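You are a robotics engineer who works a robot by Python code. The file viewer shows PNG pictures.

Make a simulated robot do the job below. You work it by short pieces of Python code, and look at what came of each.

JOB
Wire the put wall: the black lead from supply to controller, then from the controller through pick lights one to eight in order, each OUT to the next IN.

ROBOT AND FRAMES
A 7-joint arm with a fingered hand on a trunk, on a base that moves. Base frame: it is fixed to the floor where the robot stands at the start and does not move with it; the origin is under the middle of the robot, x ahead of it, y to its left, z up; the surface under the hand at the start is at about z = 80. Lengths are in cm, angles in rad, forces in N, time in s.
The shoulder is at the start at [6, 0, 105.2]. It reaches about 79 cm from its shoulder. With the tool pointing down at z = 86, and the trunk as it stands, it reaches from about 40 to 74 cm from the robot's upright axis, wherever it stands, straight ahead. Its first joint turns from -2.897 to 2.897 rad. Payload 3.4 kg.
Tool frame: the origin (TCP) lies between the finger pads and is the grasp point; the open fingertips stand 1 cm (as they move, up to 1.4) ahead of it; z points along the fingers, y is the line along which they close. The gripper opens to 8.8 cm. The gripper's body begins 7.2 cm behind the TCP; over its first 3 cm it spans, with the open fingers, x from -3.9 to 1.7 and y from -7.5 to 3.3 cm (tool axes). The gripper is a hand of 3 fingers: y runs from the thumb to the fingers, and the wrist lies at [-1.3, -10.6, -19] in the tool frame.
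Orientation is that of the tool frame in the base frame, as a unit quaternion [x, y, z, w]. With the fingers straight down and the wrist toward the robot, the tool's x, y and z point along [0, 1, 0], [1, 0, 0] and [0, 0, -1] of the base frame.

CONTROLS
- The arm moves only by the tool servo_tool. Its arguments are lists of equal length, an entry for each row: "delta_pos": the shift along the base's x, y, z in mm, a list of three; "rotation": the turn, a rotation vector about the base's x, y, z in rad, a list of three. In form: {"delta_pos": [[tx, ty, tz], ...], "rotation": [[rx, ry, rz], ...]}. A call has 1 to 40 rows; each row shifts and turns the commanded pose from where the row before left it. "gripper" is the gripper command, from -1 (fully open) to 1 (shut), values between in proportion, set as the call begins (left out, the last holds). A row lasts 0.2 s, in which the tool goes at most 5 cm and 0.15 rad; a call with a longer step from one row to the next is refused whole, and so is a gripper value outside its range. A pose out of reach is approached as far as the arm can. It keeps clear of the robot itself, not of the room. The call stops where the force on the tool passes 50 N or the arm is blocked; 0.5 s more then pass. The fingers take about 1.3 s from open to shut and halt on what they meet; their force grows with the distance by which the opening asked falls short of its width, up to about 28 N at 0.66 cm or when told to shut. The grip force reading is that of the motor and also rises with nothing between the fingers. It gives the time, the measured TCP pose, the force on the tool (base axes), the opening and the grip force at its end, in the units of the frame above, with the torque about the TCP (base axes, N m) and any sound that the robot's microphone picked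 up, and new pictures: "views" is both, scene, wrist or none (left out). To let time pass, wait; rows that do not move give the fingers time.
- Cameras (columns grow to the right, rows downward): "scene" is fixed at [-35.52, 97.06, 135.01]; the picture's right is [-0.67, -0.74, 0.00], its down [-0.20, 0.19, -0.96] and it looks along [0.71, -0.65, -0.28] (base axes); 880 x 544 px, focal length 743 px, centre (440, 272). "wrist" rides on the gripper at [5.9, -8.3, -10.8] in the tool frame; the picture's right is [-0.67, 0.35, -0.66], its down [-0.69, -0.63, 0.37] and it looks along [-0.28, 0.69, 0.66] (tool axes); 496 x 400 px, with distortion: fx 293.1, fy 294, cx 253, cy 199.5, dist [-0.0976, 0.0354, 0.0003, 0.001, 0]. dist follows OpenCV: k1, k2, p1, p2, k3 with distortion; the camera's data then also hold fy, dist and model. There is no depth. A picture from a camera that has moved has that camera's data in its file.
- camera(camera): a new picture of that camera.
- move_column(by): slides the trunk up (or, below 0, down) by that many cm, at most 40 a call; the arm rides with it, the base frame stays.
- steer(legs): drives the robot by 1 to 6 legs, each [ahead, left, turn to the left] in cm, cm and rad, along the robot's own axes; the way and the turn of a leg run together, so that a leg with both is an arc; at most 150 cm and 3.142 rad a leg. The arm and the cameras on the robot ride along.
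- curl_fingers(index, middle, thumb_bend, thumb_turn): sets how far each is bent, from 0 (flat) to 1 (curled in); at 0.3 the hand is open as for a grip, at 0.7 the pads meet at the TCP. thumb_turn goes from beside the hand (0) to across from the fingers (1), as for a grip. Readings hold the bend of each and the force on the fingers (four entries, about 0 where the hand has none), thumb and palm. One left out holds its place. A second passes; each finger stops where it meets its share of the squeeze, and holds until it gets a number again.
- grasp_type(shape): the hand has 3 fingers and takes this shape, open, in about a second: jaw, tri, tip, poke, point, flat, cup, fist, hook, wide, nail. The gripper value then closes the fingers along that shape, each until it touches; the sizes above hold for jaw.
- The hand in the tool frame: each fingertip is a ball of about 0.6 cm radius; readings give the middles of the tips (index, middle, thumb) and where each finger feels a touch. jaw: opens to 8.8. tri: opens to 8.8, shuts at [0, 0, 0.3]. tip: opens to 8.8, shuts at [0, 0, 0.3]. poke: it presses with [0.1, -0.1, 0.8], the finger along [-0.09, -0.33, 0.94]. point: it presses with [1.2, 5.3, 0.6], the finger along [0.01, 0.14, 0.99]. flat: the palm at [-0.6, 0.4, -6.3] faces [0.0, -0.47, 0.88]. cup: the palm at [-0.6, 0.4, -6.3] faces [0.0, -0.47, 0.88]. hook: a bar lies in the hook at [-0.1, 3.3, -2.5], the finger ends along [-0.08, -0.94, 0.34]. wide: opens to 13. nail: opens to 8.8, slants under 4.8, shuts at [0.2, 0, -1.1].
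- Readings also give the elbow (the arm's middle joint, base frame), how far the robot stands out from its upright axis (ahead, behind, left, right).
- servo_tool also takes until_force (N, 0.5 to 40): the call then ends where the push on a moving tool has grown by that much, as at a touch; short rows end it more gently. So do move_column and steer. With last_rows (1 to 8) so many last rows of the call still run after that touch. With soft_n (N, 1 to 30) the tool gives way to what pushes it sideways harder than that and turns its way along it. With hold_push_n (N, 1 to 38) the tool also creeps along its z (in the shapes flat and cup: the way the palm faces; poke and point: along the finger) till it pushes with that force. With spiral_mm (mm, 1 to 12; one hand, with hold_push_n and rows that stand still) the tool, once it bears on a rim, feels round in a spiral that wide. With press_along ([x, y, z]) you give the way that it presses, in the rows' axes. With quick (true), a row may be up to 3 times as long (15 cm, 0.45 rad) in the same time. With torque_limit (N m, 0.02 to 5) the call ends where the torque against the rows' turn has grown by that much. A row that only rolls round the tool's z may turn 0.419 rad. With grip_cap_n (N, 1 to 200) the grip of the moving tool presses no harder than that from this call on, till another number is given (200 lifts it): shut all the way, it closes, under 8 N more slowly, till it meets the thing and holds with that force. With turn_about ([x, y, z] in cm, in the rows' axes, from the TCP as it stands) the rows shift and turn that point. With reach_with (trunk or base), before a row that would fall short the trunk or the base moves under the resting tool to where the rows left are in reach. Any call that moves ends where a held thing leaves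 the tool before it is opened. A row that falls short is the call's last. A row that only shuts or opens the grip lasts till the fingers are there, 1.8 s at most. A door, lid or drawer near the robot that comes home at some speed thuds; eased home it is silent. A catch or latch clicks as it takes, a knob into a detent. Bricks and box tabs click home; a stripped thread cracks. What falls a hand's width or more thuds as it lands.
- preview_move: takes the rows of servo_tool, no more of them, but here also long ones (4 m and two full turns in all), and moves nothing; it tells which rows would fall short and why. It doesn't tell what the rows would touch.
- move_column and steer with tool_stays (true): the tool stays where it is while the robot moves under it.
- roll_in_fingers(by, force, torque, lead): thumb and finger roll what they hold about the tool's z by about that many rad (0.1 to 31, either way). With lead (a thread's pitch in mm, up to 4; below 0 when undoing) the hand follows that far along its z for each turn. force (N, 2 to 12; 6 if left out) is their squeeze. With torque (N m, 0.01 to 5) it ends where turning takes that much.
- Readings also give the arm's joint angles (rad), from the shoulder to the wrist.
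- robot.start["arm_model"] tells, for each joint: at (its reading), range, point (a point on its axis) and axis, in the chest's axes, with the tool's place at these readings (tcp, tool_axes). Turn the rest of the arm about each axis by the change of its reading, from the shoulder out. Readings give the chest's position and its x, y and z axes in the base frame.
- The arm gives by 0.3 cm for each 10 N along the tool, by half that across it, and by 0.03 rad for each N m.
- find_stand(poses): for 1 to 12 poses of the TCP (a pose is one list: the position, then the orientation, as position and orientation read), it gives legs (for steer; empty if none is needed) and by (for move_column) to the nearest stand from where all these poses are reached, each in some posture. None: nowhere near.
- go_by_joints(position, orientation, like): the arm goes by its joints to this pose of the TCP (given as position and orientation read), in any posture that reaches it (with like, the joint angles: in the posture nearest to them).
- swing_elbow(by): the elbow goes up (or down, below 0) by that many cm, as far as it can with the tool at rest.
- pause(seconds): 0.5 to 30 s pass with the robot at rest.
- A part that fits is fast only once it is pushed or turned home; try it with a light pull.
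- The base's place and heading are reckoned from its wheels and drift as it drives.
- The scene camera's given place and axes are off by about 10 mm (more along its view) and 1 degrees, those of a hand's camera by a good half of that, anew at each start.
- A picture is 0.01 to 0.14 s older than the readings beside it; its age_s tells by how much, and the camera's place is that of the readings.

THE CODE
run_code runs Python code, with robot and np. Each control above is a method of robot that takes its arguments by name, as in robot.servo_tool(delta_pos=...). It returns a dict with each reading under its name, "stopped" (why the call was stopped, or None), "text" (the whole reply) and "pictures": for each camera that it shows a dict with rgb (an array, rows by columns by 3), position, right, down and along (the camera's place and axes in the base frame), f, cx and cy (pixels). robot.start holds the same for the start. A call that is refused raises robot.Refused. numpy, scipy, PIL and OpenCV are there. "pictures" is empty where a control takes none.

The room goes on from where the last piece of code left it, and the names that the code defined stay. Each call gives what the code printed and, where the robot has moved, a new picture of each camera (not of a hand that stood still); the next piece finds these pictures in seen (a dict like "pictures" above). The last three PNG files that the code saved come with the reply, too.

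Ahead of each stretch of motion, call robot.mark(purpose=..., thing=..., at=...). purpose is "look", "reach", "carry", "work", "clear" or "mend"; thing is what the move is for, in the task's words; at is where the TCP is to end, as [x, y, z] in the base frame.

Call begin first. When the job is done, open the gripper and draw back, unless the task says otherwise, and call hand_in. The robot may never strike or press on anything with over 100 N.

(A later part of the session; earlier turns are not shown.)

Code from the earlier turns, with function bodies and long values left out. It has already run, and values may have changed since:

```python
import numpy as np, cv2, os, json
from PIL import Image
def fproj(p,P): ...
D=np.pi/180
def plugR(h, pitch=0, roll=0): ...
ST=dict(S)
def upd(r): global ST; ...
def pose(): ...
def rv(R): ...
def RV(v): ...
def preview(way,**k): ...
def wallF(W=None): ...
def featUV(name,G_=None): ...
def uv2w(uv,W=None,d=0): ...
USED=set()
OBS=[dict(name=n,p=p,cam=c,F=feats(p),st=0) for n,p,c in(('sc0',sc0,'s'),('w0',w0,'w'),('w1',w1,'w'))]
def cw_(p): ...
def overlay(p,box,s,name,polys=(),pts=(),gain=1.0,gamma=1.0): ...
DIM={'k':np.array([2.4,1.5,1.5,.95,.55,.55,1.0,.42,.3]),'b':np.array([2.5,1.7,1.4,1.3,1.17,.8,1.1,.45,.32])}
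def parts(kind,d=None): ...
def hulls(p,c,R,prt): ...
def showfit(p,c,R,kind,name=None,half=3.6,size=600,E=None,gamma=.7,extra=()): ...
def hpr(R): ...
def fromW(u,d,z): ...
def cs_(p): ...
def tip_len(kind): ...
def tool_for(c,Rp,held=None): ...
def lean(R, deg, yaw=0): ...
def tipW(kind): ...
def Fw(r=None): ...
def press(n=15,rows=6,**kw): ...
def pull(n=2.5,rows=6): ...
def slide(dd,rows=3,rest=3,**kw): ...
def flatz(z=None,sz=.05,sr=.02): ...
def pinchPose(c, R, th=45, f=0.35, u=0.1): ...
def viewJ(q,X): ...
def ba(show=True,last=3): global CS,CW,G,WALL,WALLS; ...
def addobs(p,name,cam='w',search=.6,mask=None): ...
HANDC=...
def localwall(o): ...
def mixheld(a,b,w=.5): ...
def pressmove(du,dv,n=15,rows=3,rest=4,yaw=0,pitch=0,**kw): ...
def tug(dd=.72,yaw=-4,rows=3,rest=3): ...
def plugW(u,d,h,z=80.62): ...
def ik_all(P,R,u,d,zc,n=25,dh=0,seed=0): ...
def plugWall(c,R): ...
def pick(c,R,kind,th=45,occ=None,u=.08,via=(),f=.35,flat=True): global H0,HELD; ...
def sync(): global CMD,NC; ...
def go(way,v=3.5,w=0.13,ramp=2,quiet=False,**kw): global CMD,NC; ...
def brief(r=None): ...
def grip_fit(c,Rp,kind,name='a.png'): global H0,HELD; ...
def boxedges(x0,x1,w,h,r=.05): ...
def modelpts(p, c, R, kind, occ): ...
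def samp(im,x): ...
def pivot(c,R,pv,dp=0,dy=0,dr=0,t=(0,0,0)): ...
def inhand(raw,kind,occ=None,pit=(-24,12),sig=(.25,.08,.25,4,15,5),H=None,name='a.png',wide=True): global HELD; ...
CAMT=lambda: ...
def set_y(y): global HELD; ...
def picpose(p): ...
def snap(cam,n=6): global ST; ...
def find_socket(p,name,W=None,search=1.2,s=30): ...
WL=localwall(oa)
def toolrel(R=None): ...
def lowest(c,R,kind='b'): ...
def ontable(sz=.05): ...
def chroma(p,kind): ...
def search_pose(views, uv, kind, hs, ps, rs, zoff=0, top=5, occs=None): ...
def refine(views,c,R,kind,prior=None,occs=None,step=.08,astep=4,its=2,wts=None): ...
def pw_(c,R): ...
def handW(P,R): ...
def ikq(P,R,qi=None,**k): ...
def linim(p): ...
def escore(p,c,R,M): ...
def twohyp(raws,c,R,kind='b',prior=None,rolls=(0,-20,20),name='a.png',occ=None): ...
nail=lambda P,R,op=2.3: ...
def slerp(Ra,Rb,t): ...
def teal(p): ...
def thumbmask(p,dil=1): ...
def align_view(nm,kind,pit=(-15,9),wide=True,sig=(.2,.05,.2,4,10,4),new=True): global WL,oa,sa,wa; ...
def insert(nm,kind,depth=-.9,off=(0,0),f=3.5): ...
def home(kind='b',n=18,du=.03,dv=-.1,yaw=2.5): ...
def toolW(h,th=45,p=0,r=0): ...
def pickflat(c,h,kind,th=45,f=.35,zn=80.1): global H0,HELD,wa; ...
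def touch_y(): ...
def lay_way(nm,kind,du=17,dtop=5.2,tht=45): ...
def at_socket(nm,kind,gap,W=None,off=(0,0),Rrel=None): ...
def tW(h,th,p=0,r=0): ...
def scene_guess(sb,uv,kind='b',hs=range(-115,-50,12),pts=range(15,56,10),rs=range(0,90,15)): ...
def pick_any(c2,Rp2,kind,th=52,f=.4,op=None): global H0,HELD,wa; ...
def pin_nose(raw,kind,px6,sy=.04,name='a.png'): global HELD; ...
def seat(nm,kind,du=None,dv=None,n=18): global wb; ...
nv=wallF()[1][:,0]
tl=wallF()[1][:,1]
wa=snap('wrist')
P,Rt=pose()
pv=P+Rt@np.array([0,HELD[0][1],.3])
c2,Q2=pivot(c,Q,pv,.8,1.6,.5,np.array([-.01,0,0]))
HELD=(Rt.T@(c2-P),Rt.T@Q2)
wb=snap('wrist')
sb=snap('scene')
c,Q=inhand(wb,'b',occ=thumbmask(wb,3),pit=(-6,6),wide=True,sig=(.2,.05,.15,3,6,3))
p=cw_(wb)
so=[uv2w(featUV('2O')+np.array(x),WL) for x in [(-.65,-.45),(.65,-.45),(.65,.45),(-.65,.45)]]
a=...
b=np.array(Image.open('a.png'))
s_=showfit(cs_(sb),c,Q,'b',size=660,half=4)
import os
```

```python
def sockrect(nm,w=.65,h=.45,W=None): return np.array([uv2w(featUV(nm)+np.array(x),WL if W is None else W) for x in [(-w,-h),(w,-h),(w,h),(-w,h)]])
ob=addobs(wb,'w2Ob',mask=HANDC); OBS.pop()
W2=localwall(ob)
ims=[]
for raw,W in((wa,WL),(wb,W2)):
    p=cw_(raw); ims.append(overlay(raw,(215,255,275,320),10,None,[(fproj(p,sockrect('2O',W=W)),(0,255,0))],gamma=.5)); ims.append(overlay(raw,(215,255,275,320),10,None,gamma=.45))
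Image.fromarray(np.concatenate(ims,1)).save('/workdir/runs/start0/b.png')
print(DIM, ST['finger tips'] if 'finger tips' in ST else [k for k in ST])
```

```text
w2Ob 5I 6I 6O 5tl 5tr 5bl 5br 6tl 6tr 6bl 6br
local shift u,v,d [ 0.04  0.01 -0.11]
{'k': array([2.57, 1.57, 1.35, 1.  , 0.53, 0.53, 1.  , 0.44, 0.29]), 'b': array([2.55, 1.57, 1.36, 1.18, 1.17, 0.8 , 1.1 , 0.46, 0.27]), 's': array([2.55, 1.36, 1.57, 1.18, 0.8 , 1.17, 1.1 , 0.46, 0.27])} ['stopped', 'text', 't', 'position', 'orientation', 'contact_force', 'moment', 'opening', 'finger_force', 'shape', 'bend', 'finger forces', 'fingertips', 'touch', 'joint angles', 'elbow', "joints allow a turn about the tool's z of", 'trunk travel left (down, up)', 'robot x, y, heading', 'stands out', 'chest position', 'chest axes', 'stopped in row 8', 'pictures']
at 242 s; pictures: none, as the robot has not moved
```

View /workdir/runs/start0/b.png

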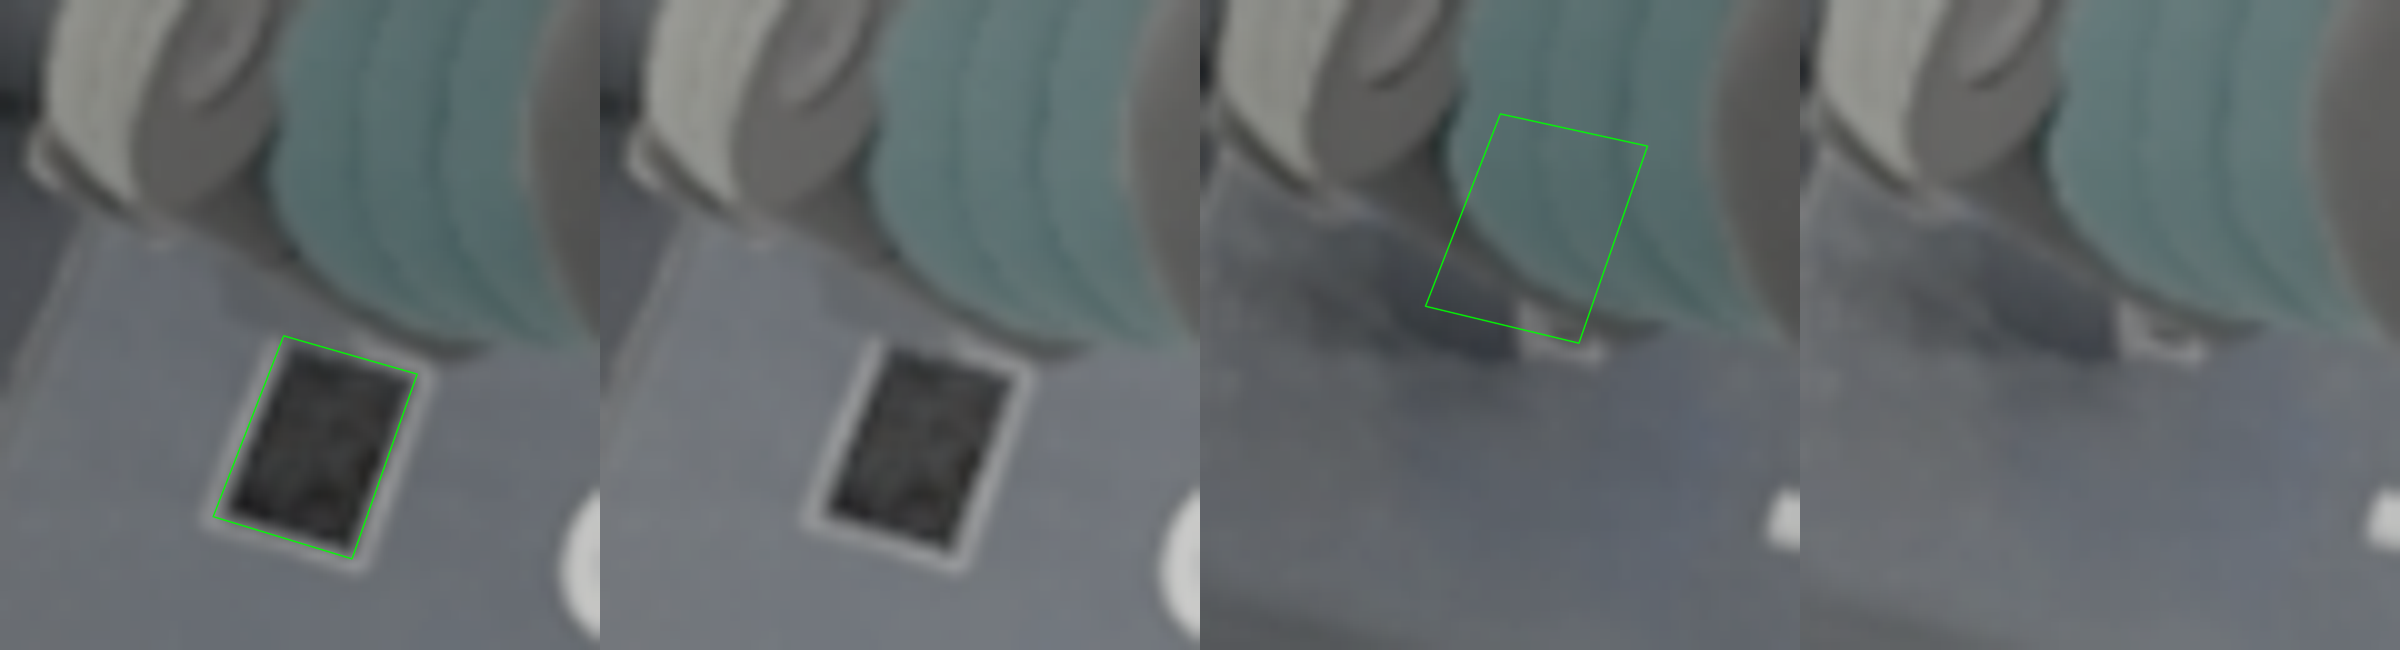

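```python
c,Q=pin_nose(wb,'b',(213,566),name='/workdir/runs/start0/a.png')
Pt,Rt_=at_socket('2O','b',0.2,W2); P,R=pose(); print((Pt-P)@wallF()[1],rv(Rt_@R.T)/D, WL, W2)
```

```text
pinned 0.59 hpr [-7.28  0.38  4.35] tip [ 5.   -0.06  0.12] res [-0.22  0.19]
[-0.02  0.1   0.03] [-4.27 -0.93  7.29] [ 73.48  11.74 100.3    0.19] [ 73.68  11.71 100.27   0.19]
at 242 s; pictures: a.png
```

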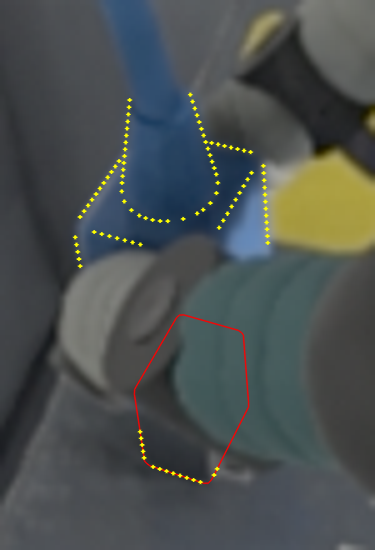

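View /workdir/runs/start0/a.png

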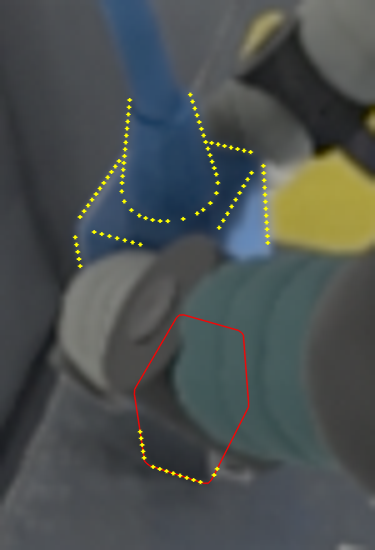

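```python
WL=(WL+W2)/2
robot.mark(purpose='mend',thing='line the plug up with 2 OUT',at=at_socket('2O','b',.3,WL)[0].tolist())
sync(); Pt,Rt_=at_socket('2O','b',.3,WL,(0,.05))
o=go([(Pt,Rt_)],v=.5,w=.05,ramp=1)
def nosecheck(nm,kind,W=None,name='/workdir/runs/start0/a.png',box=(215,255,275,320)):
    global wb,sb
    wb=snap('wrist'); sb=snap('scene'); p=cw_(wb); P,R=pose(); c,Q=P+R@HELD[0],R@HELD[1]
    a=overlay(wb,box,9,None,[(fproj(p,sockrect(nm,W=W)),(0,255,0)),(hulls(p,c,Q,parts(kind))[1][0],(255,0,0))],gamma=.5); b=overlay(wb,box,9,None,gamma=.45)
    s_=showfit(cs_(sb),c,Q,'b',size=a.shape[0],half=4)
    Image.fromarray(np.concatenate([a,b,s_],1)).save(name); print('tip',tipW(kind),'hpr',hpr(wallF()[1].T@Q))
nosecheck('2O','b')
```

```text
t 243.5 pos [71.08, 6.82, 100.64] F [0.7, 0.2, -0.2] open 1.06 ff [14.1, 0.1, 14.2] q [-0.35  1.07 -1.15  1.31 -1.29 -1.52  0.35] elb z 121.2   [[0.11, 0.76, 0.28], None, [0.13, -0.96, 0.23]]
   err [-0.02 -0.03  0.03] [ 0.01  0.11 -0.13]
tip [4.46 0.05 0.23] hpr [-0.29  0.14  0.04]
at 244 s; pictures: scene, wrist, a.png
```

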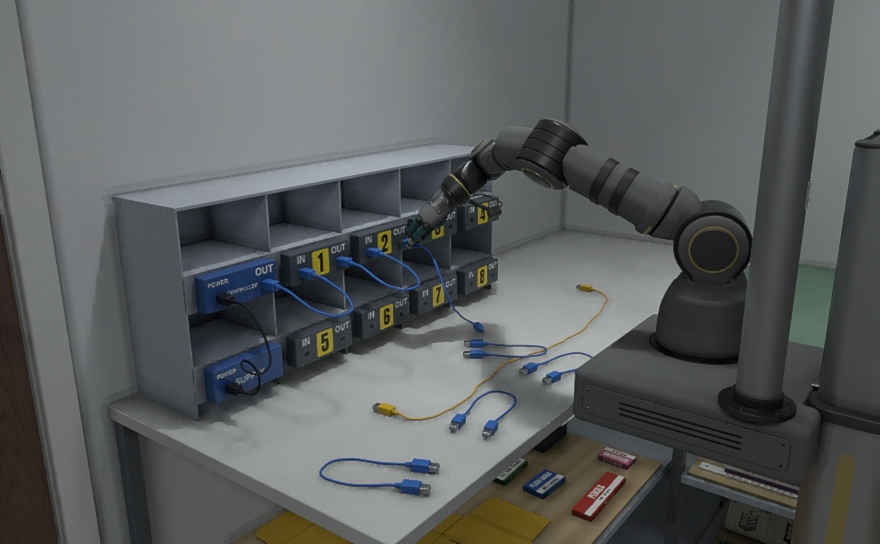

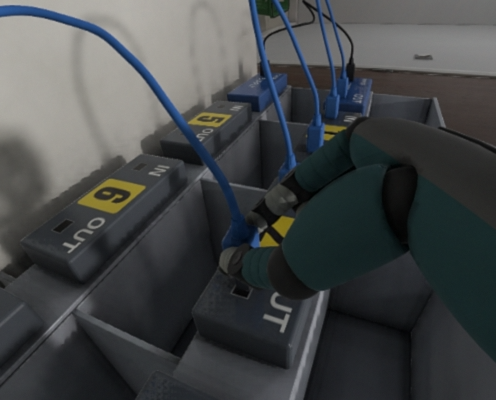

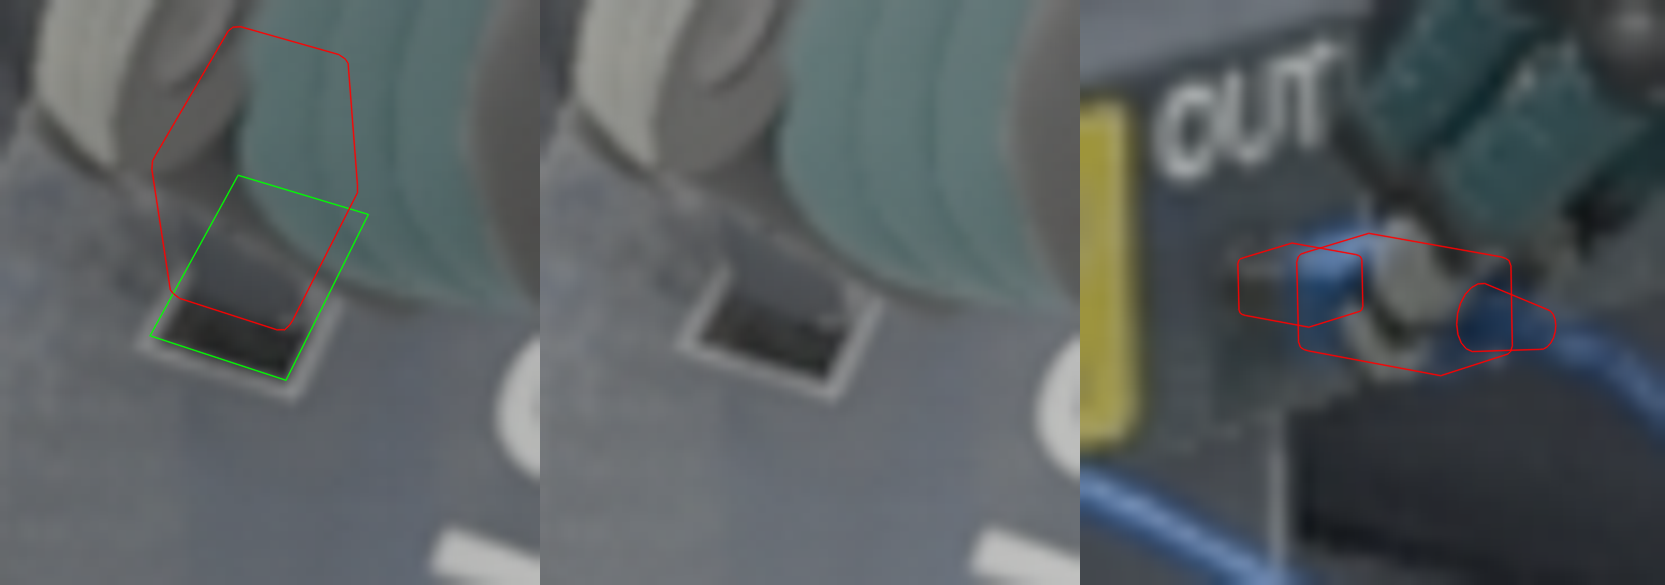

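```python
robot.mark(purpose='work',thing='plug into socket 2 OUT',at=at_socket('2O','b',-1.2)[0].tolist())
o=go([at_socket('2O','b',0,WL,(0.02,-.03)),at_socket('2O','b',-.9,WL,(0.02,-.03))],v=.4,ramp=1,until_force=3.5)
print('tip',tipW('b'),'F',Fw()); nosecheck('2O','b')
```

```text
t 244.9 pos [71.26, 6.79, 100.65] F [-1.0, -1.5, 0.4] open 1.06 ff [14.3, 0.0, 14.3] q [-0.35  1.08 -1.14  1.3  -1.29 -1.52  0.35] elb z 120.83 STOP stopped in row 4: the force on the tool changed by as much as was aske  [[0.06, 0.69, 0.29], None, [0.14, -0.9, 0.16]]
   err [-1.02 -0.26  0.12] [ 0.01  0.11 -0.13]
tip [4.6  0.11 0.14] F [1.28 0.4  1.27]
tip [4.49 0.06 0.34] hpr [-0.27  0.1  -0.02]
at 245 s; pictures: scene, wrist, a.png
```

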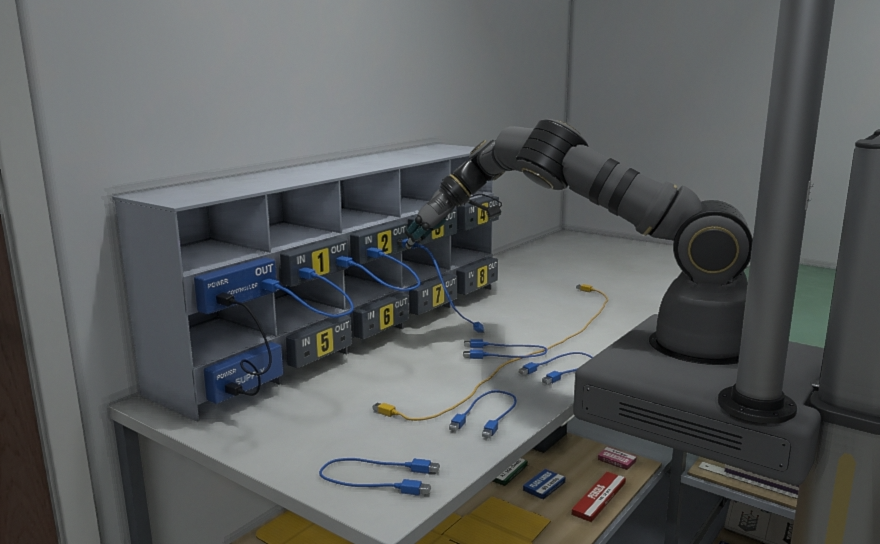

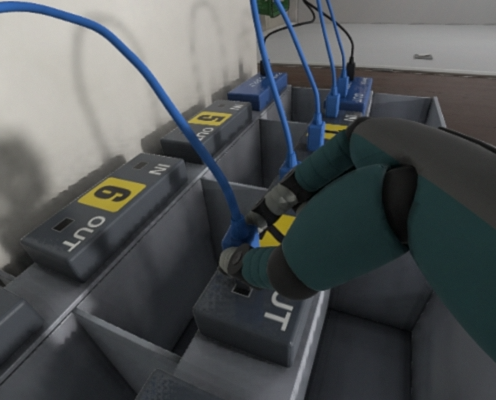

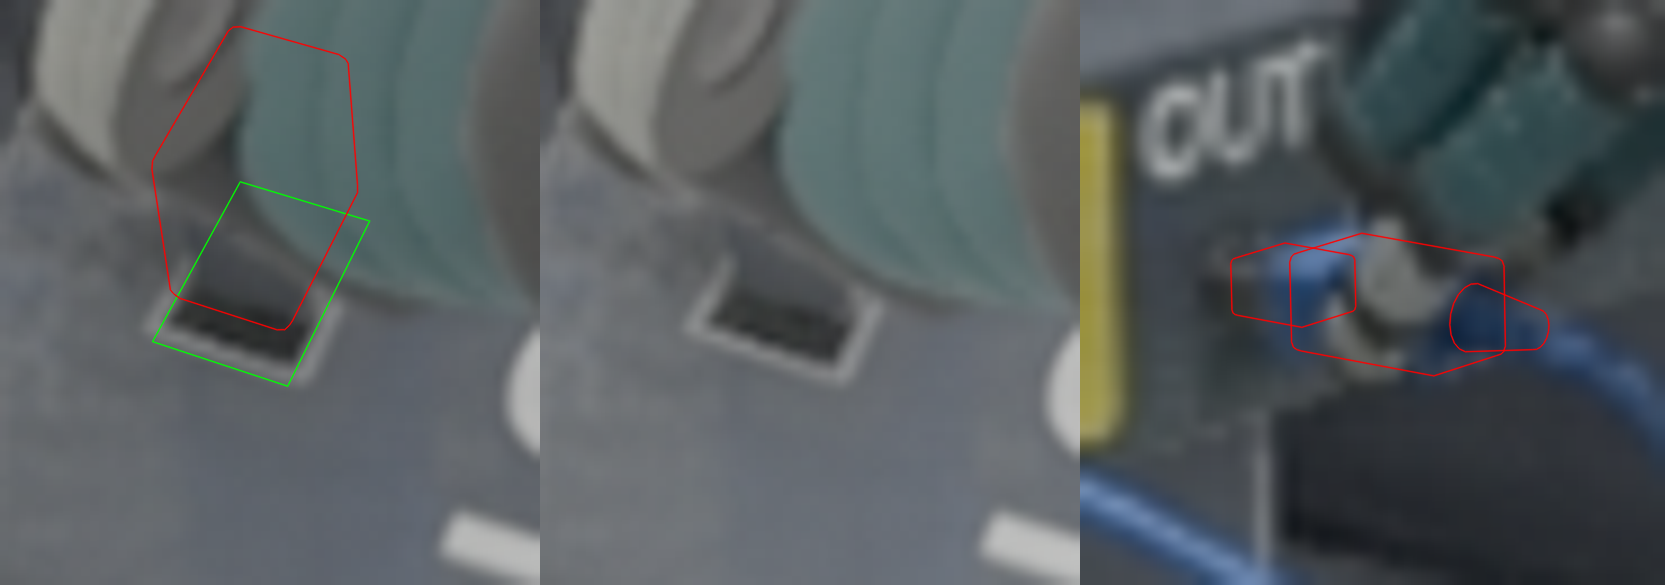

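```python
o=pressmove(.17,-.04,7,rows=3,rest=3); print('tip',tipW('b'),'F',Fw()); nosecheck('2O','b')
```

```text
t 246.2 pos [71.28, 6.65, 100.51] F [-4.92, -0.72, 0.19] open 1.06 ff [15.2, 0.0, 14.5] q [-0.34  1.08 -1.14  1.28 -1.29 -1.52  0.35] elb z 121.26   [[0.09, 0.66, 0.25], None, [0.17, -0.95, 0.25]]
tip [ 4.74 -0.04  0.15] F [-0.23  0.19  4.97]
tip [4.8  0.01 0.11] hpr [-0.15  0.13  0.12]
at 246 s; pictures: scene, wrist, a.png
```

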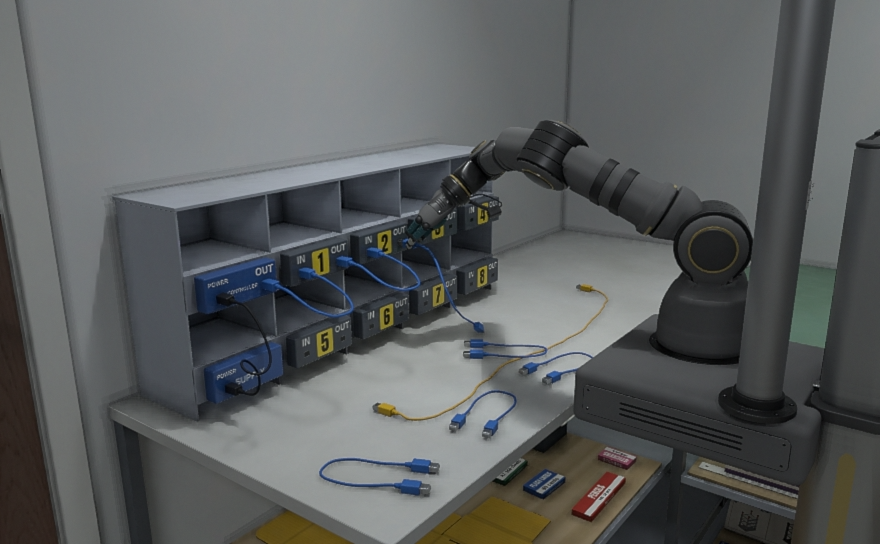

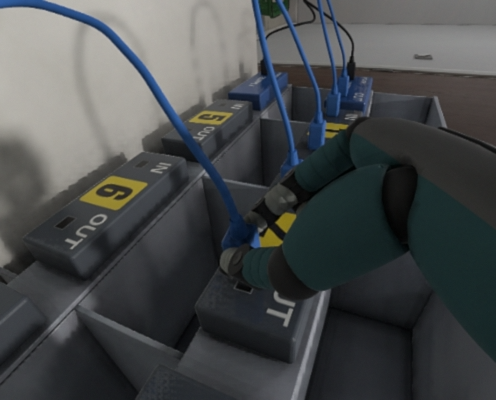

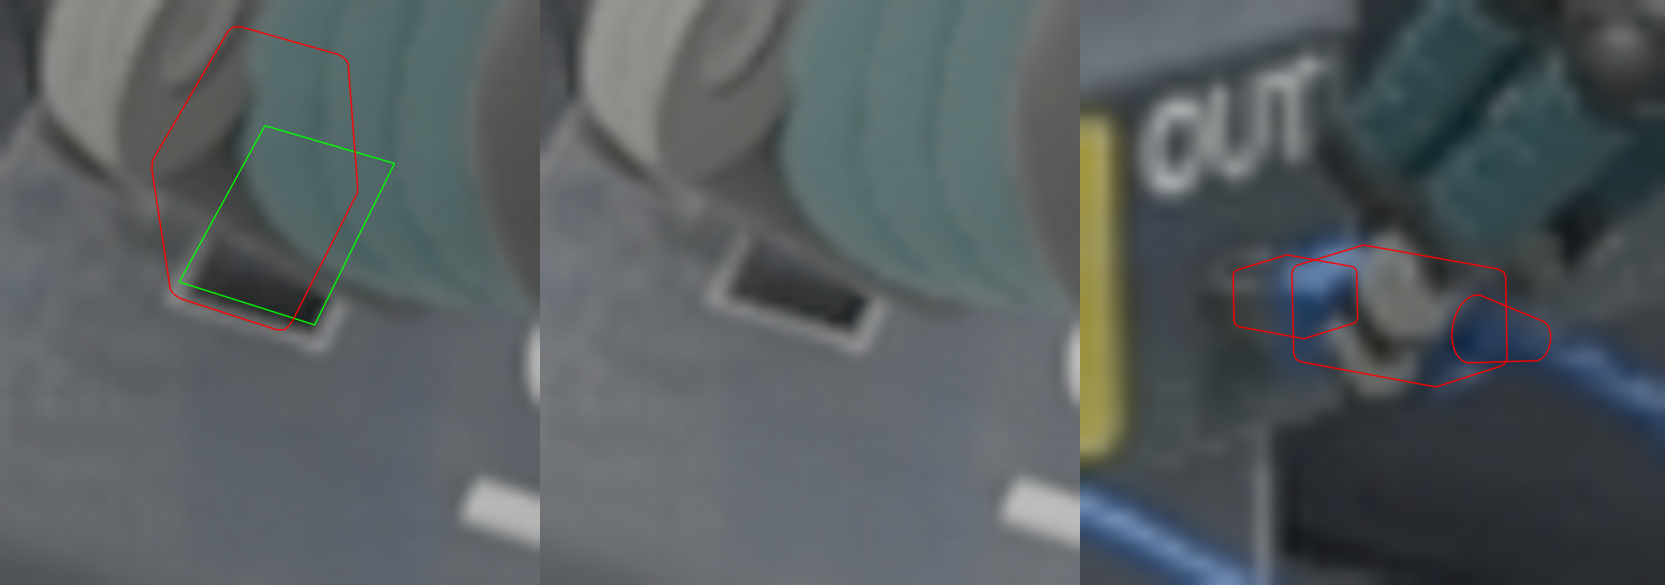

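```python
robot.mark(purpose='mend',thing='line the plug up with 2 OUT',at=(pose()[0]-nv*.3).tolist())
o=upd(robot.servo_tool(delta_pos=[(-nv*2.2).tolist()]*2+[[0,0,0]]*2,rotation=[[0,0,0]]*4)); brief(o); print('F',Fw()); nosecheck('2O','b')
```

```text
t 247.2 pos [71.06, 6.59, 100.56] F [0.05, 0.01, 0.07] open 1.05 ff [14.1, 0.1, 14.1] q [-0.35  1.08 -1.14  1.3  -1.3  -1.52  0.34] elb z 121.43   [[0.11, 0.75, 0.3], None, [-0.03, -0.9, 0.24]]
F [-0.    0.07 -0.05]
tip [ 4.56 -0.1   0.36] hpr [-0.25  0.19  0.14]
at 247 s; pictures: scene, wrist, a.png
```

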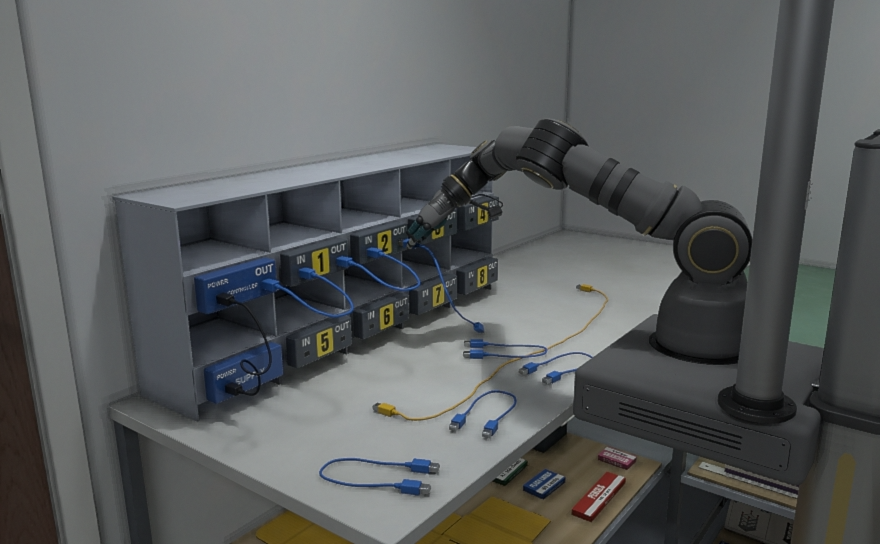

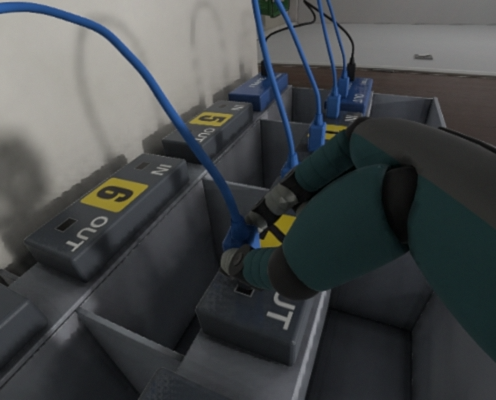

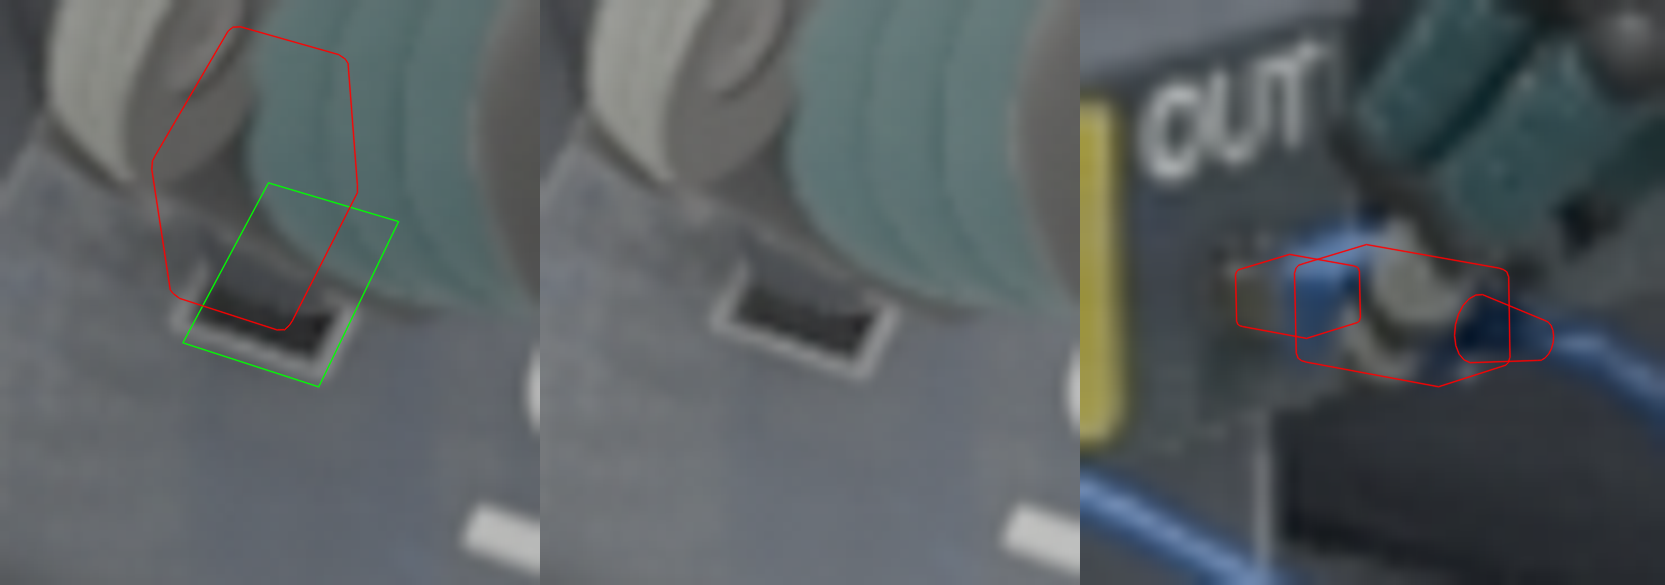

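```python
robot.mark(purpose='work',thing='plug into socket 2 OUT',at=(pose()[0]+nv*1.4).tolist())
rows=[(-tl*1.6+[0,0,-.3]).tolist()]+[(nv*3).tolist()]*4
o=upd(robot.servo_tool(delta_pos=rows,rotation=[[0,0,0]]*5,until_force=3.5)); brief(o); print('tip',tipW('b'),'F',Fw()); nosecheck('2O','b')
```

```text
t 248.8 pos [71.49, 6.59, 100.43] F [1.9, 0.4, 1.1] open 1.04 ff [13.8, 0.0, 13.8] q [-0.33  1.08 -1.14  1.28 -1.29 -1.52  0.35] elb z 120.86 STOP stopped in row 5: the force on the tool changed by as much as was aske  [[0.05, 0.57, 0.3], None, [-0.03, -0.77, 0.15]]
tip [ 4.84 -0.11 -0.05] F [-0.03  1.1  -1.94]
tip [ 4.91 -0.24 -0.15] hpr [-0.33  0.16  0.16]
at 249 s; pictures: scene, wrist, a.png
```

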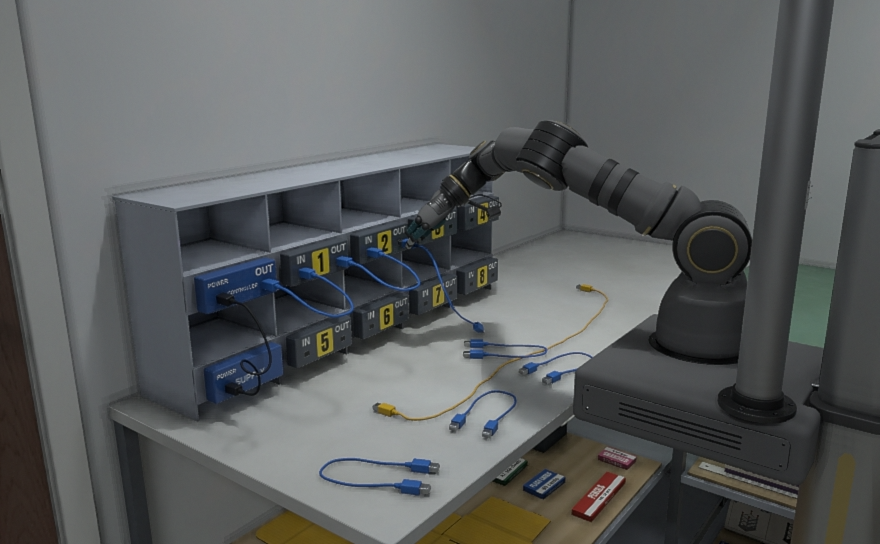

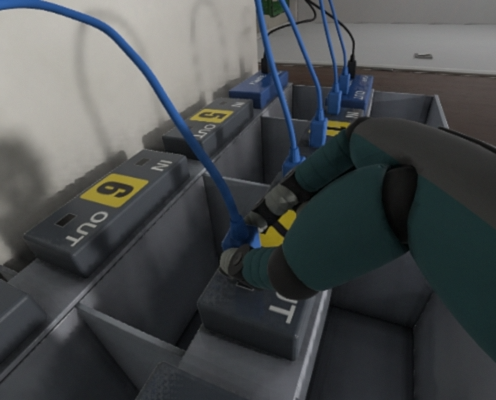

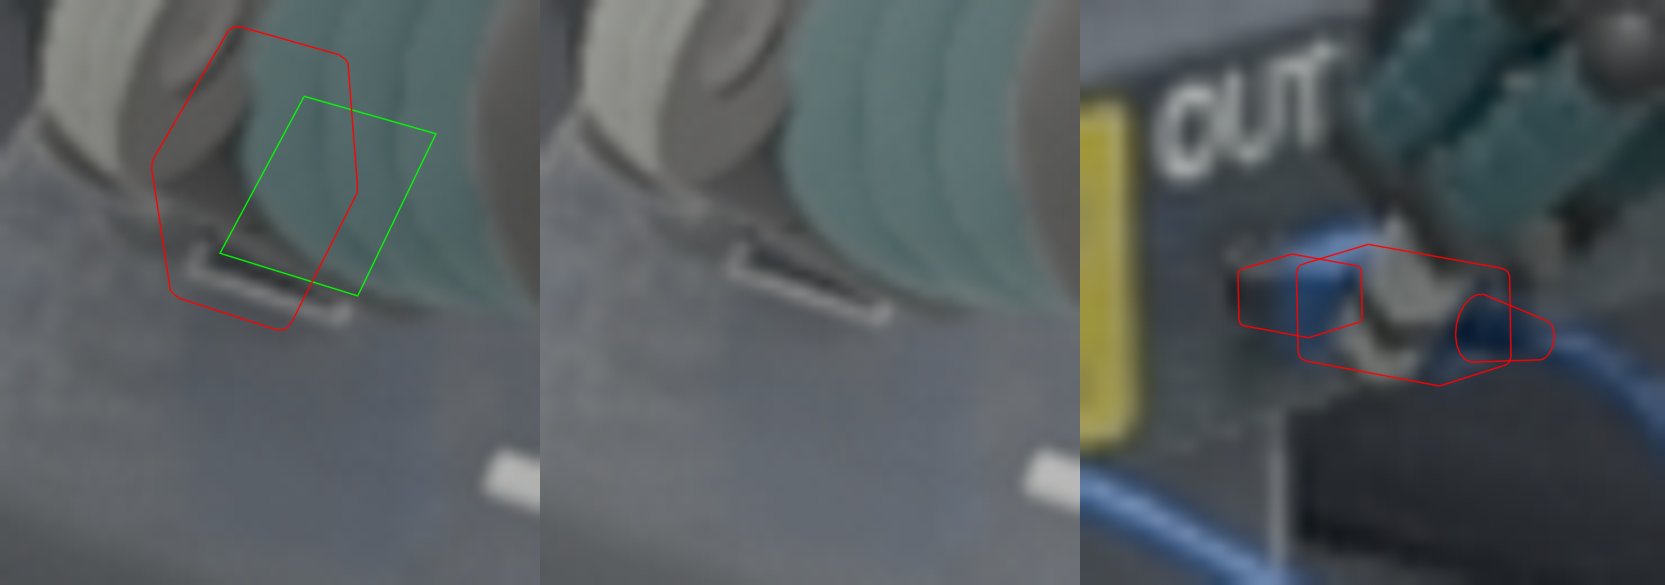

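```python
def axisoff(nm,raw=None):
    # pinch midpoint and the plug's rear relative to the socket axis, with the wall located in the same picture
    raw=raw or wb; ob=addobs(raw,'tmp',mask=HANDC); OBS.pop(); W=localwall(ob); P,R=picpose(raw); t=ST['touch']
    m=(np.array(t[0])+np.array(t[2]))/2; X=P+R@m-uv2w(featUV(nm),W); x=X@wallF()[1]
    print('pinch mid u,v,d',np.array([-x[1],x[2],-x[0]]),'mid',m); return W
W3=axisoff('2O')
def fit_in_socket(nm,kind,raw,W,name='/workdir/runs/start0/a.png'):
    global HELD
    p=cw_(raw); P,Rt=picpose(raw); c0,R0=P+Rt@HELD[0],Rt@HELD[1]; Rw=wallF()[1]; S0=uv2w(featUV(nm),W); L=tip_len(kind); occ=thumbmask(raw,3); ty=touch_y()
    def pr(c,R):
        t=(c+R[:,0]*(L-.2)-S0)@Rw; return np.r_[t[1:]/.04,(((c-R[:,0]*.45-P)@Rt)[1]-ty)/.08,rv(R@R0.T)@Rw[:,0]/(4*D)]
    outs=[]
    for dd in(-.2,0,.2):
        pv=P+Rt@np.array([0,ty,.3]); a=S0-pv; a/=np.linalg.norm(a); ax=np.cross(R0[:,0],a); R1=RV(ax)@R0; c1=pv+R1@(R0.T@(c0-pv))+a*dd
        outs.append(refine([p],c1,R1,kind,pr,occs=[occ],step=.05,astep=2,its=2))
    outs.sort(key=lambda a:-a[0])
    for s,c,Q in outs: print('%.3f'%s,'hpr',hpr(Rw.T@Q),'depth',((c+Q[:,0]*L-S0)@Rw[:,0]).round(2))
    s,c,Q=outs[0]; HELD=(Rt.T@(c-P),Rt.T@Q); M=modelpts(p,c,Q,kind,occ)
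    a=overlay(raw,(205,195,280,305),6,None,[(hulls(p,c,Q,parts(kind))[1][0],(255,0,0))],[(fproj(p,c+M[0]@Q.T),(255,255,0))],gamma=.6); b=overlay(raw,(205,195,280,305),6,None,gamma=.6)
    Image.fromarray(np.concatenate([a,b],1)).save(name); return c,Q
c,Q=fit_in_socket('2O','b',wb,W3)
```

```text
tmp 5I 6I 6O 5tl 5tr 5bl 5br 6tl 6tr 6bl 6br
local shift u,v,d [ 0.12 -0.06 -0.06]
pinch mid u,v,d [ 0.18 -0.08  2.82] mid [ 0.01 -0.1   0.22]
0.642 hpr [ 3.27 -2.56  2.32] depth 0.25
0.639 hpr [ 4.48 -2.24 -0.09] depth 0.17
0.639 hpr [ 5.33 -1.59 -0.79] depth 0.08
at 249 s; pictures: a.png
```

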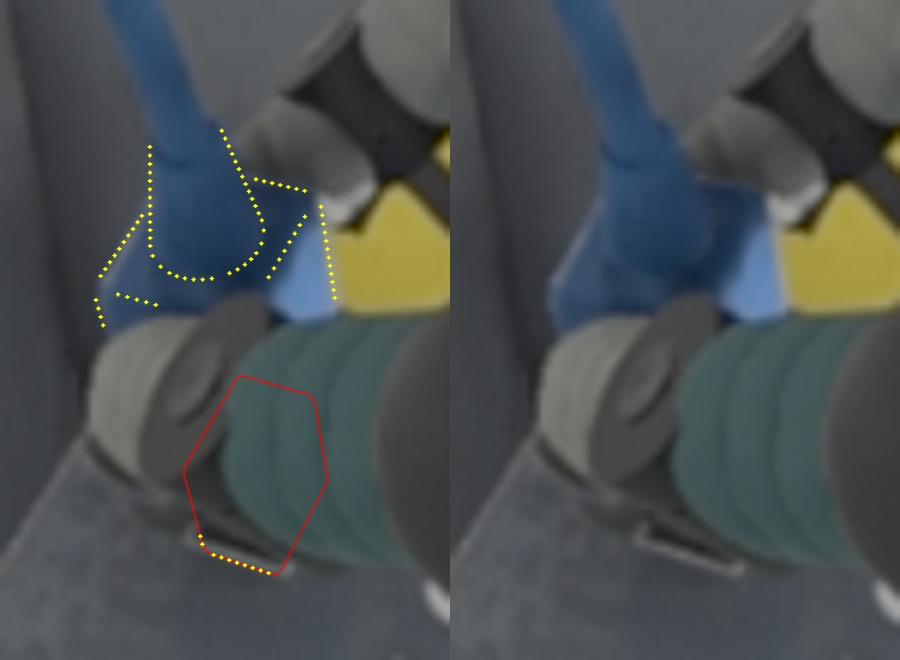

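```python
def seat2(nm,kind,du,dv,n=20,yaw=0,pit=0,cap=24):
    global wb
    Rw=wallF()[1]
    o=pressmove(du,dv,n,rows=4,rest=7,yaw=yaw,pitch=pit,grip_cap_n=cap); F=Fw(); print('tip',tipW(kind),'F',F)
    if 'heard' in o:
        r=-(Rw[:,2]*yaw+Rw[:,1]*pit)*D/3*.8; dd=(.058*F[2]+.24)*10
        o=upd(robot.servo_tool(delta_pos=[(-Rw[:,0]*dd/3).tolist()]*3+[[0,0,0]]*3,rotation=[r.tolist()]*3+[[0,0,0]]*3)); brief(o); print('pull',Fw()); USED.add(nm); return True
    nosecheck(nm,kind); return False
ok=seat2('2O','b',-.12,.02,20)
```

```text
t 251.4 pos [72.7, 7.04, 100.66] F [-11.7, -0.52, 0.21] open 0.89 ff [26.5, 0.0, 23.4] q [-0.28  1.12 -1.12  1.16 -1.29 -1.5   0.41] elb z 120.23  HEARD snap [[0.16, 0.65, 0.33], None, [0.37, -0.97, 0.18]]
tip [ 4.36  0.27 -1.47] F [-1.71  0.21 11.59]
t 252.7 pos [72.36, 6.75, 100.62] F [0.06, 1.46, 1.55] open 0.83 ff [25.0, 0.0, 23.6] q [-0.3   1.1  -1.12  1.2  -1.29 -1.5   0.39] elb z 120.6   [[0.09, 0.71, 0.3], None, [0.03, -0.9, 0.2]]
pull [-1.42  1.55 -0.34]
at 253 s; pictures: scene, wrist
```

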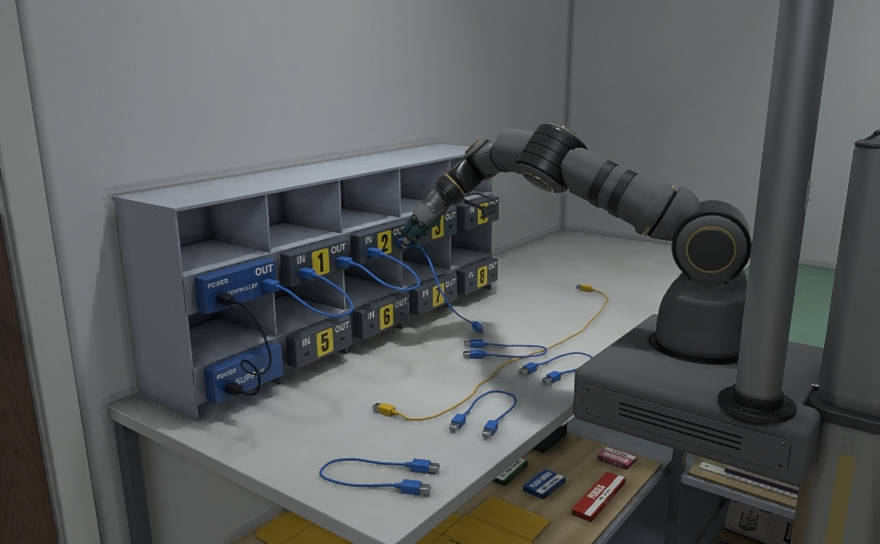

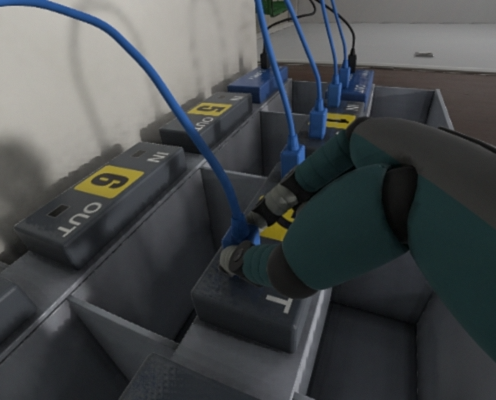

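```python
o=tug(.28,0,rows=2); print(tipW('b'))
sb=snap('scene'); overlay(sb,(440,290,520,370),8,'/workdir/runs/start0/b.png',gamma=.7)
out=scene_guess(sb,(478.5,327.5),hs=range(-127,-30,12),pts=range(5,56,10),rs=range(0,180,15))
```

```text
t 253.8 pos [72.29, 6.74, 100.43] F [4.5, 1.18, 0.92] open 0.8 ff [23.6, 0.1, 23.5] q [-0.3   1.1  -1.12  1.22 -1.29 -1.5   0.39] elb z 120.59   [[0.07, 0.77, 0.31], None, [-0.12, -0.96, 0.22]]
F(u,v,d) [-0.3   0.92 -4.64]
[ 4.58  0.04 -1.01]
0.78 uvd [14.54 11.7 ] z 82.04 hpr [-91.9   38.6   50.55]
0.78 uvd [14.53 11.87] z 81.98 hpr [-86.71  36.12  58.59]
0.74 uvd [15.17 11.49] z 81.66 hpr [-76.82  25.72 133.98]
0.73 uvd [16.29 11.08] z 80.87 hpr [-50.46  10.59  -0.19]
at 254 s; pictures: scene, wrist, b.png, a.png
```

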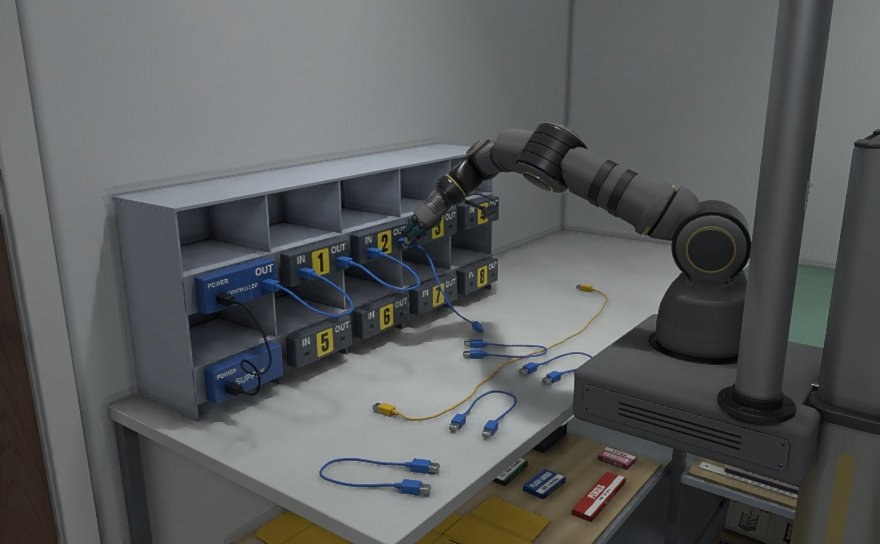

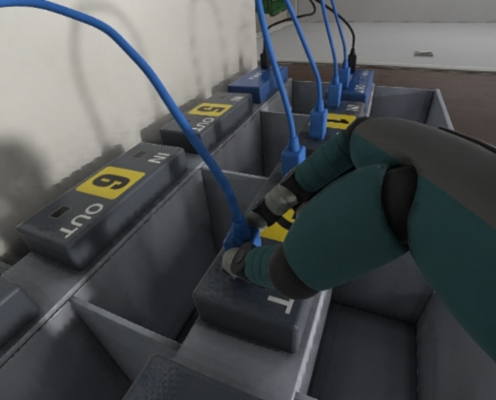

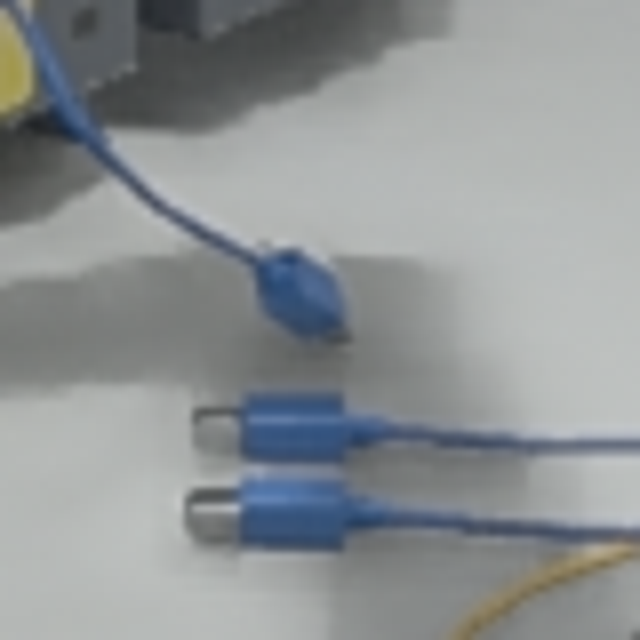

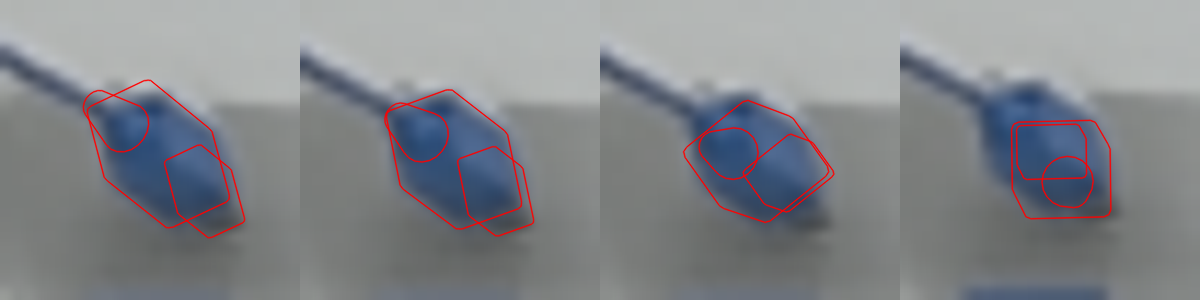

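```python
cg=(out[0][1]+out[1][1])/2; Rg_=slerp(out[0][2],out[1][2],.5); print(pw_(cg,Rg_))
Rp=Rg_@plugR(0,0,-7); Pg,Rg=pinchPose(cg,Rp,45,f=.4,u=0); handW(Pg,Rg); print('nail',nail(Pg,Rg))
P,R=pose(); Ph=Pg-Rg[:,2]*3.2
way=[(P-R[:,2]*3.2,R),(fromW(10,12,103),slerp(R,Rg,.15)),(fromW(14.5,16,95),slerp(R,Rg,.55)),(Pg-Rg[:,2]*6.5+[0,0,1],Rg),(Ph,Rg)]
for w in way: handW(*w)
o=preview(way+[(Pg,Rg)],v=3,ramp=2.5)
for m,e,q in ik_all(Pg,Rg,0,67.1,110.2)[:5]: print(round(m,2),round(e,1),q)
```

```text
uvd [14.54 11.78] z 82.01 hpr [-89.23  37.43  54.64]
{'index': [15.2, 10.2, 83.6], 'thumb': [13.2, 13.4, 80.9], 'knuckle': [13.9, 13.1, 89.1], 'palm': [12.0, 18.0, 87.8], 'flange': [8.9, 24.0, 89.5], 'wrist': [5.6, 29.8, 91.6], 'cam': [2.0, 21.6, 86.5], 'thumbbase': [11.1, 17.2, 83.0]}
nail 80.14680758890503
{'index': [2.4, 4.2, 102.6], 'thumb': [7.0, 3.9, 102.7], 'knuckle': [1.9, 8.3, 107.4], 'palm': [6.8, 8.5, 109.7], 'flange': [11.3, 11.4, 114.2], 'wrist': [15.6, 14.7, 118.6], 'cam': [14.9, 15.3, 108.3], 'thumbbase': [9.4, 6.5, 106.1]}
{'index': [7.8, 11.3, 103.1], 'thumb': [12.2, 12.3, 102.5], 'knuckle': [6.9, 15.4, 107.9], 'palm': [12.0, 17.0, 109.4], 'flange': [16.1, 21.2, 113.0], 'wrist': [20.1, 25.7, 116.6], 'cam': [17.6, 25.6, 106.6], 'thumbbase': [14.4, 15.6, 105.4]}
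{'index': [13.5, 14.2, 96.0], 'thumb': [15.6, 17.5, 93.6], 'knuckle': [12.1, 17.7, 101.0], 'palm': [14.9, 22.3, 100.3], 'flange': [16.3, 28.9, 102.2], 'wrist': [17.3, 35.5, 104.2], 'cam': [12.1, 31.8, 96.2], 'thumbbase': [16.0, 21.9, 95.6]}
{'index': [13.5, 13.7, 89.9], 'thumb': [11.5, 16.8, 87.2], 'knuckle': [12.1, 16.5, 95.4], 'palm': [10.3, 21.5, 94.0], 'flange': [7.2, 27.4, 95.8], 'wrist': [3.8, 33.2, 97.8], 'cam': [0.3, 25.0, 92.7], 'thumbbase': [9.3, 20.6, 89.3]}
{'index': [14.4, 11.9, 86.2], 'thumb': [12.4, 15.0, 83.5], 'knuckle': [13.0, 14.8, 91.7], 'palm': [11.1, 19.7, 90.3], 'flange': [8.0, 25.7, 92.1], 'wrist': [4.7, 31.5, 94.2], 'cam': [1.1, 23.3, 89.1], 'thumbbase': [10.2, 18.9, 85.6]}
24 rows; every row is in reach
fingertips at the last pose, as now bent (base frame): [[65.3, -4.6, 82.9], [61.2, -4.2, 86.4], [63.6, -4.1, 81.7]]
0.56 121.5 [-0.01  1.   -0.18  2.    0.41 -1.08  0.13]
0.56 121.7 [ 0.13  0.99 -0.05  2.    0.38 -1.12  0.03]
0.56 118.2 [-0.44  1.15 -0.59  2.    0.5  -0.92  0.51]
0.56 121.0 [ 0.47  1.02  0.29  2.    0.28 -1.2  -0.23]
0.56 115.6 [ 0.94  1.26  0.73  2.    0.07 -1.27 -0.67]
at 254 s; pictures: scene, wrist
```

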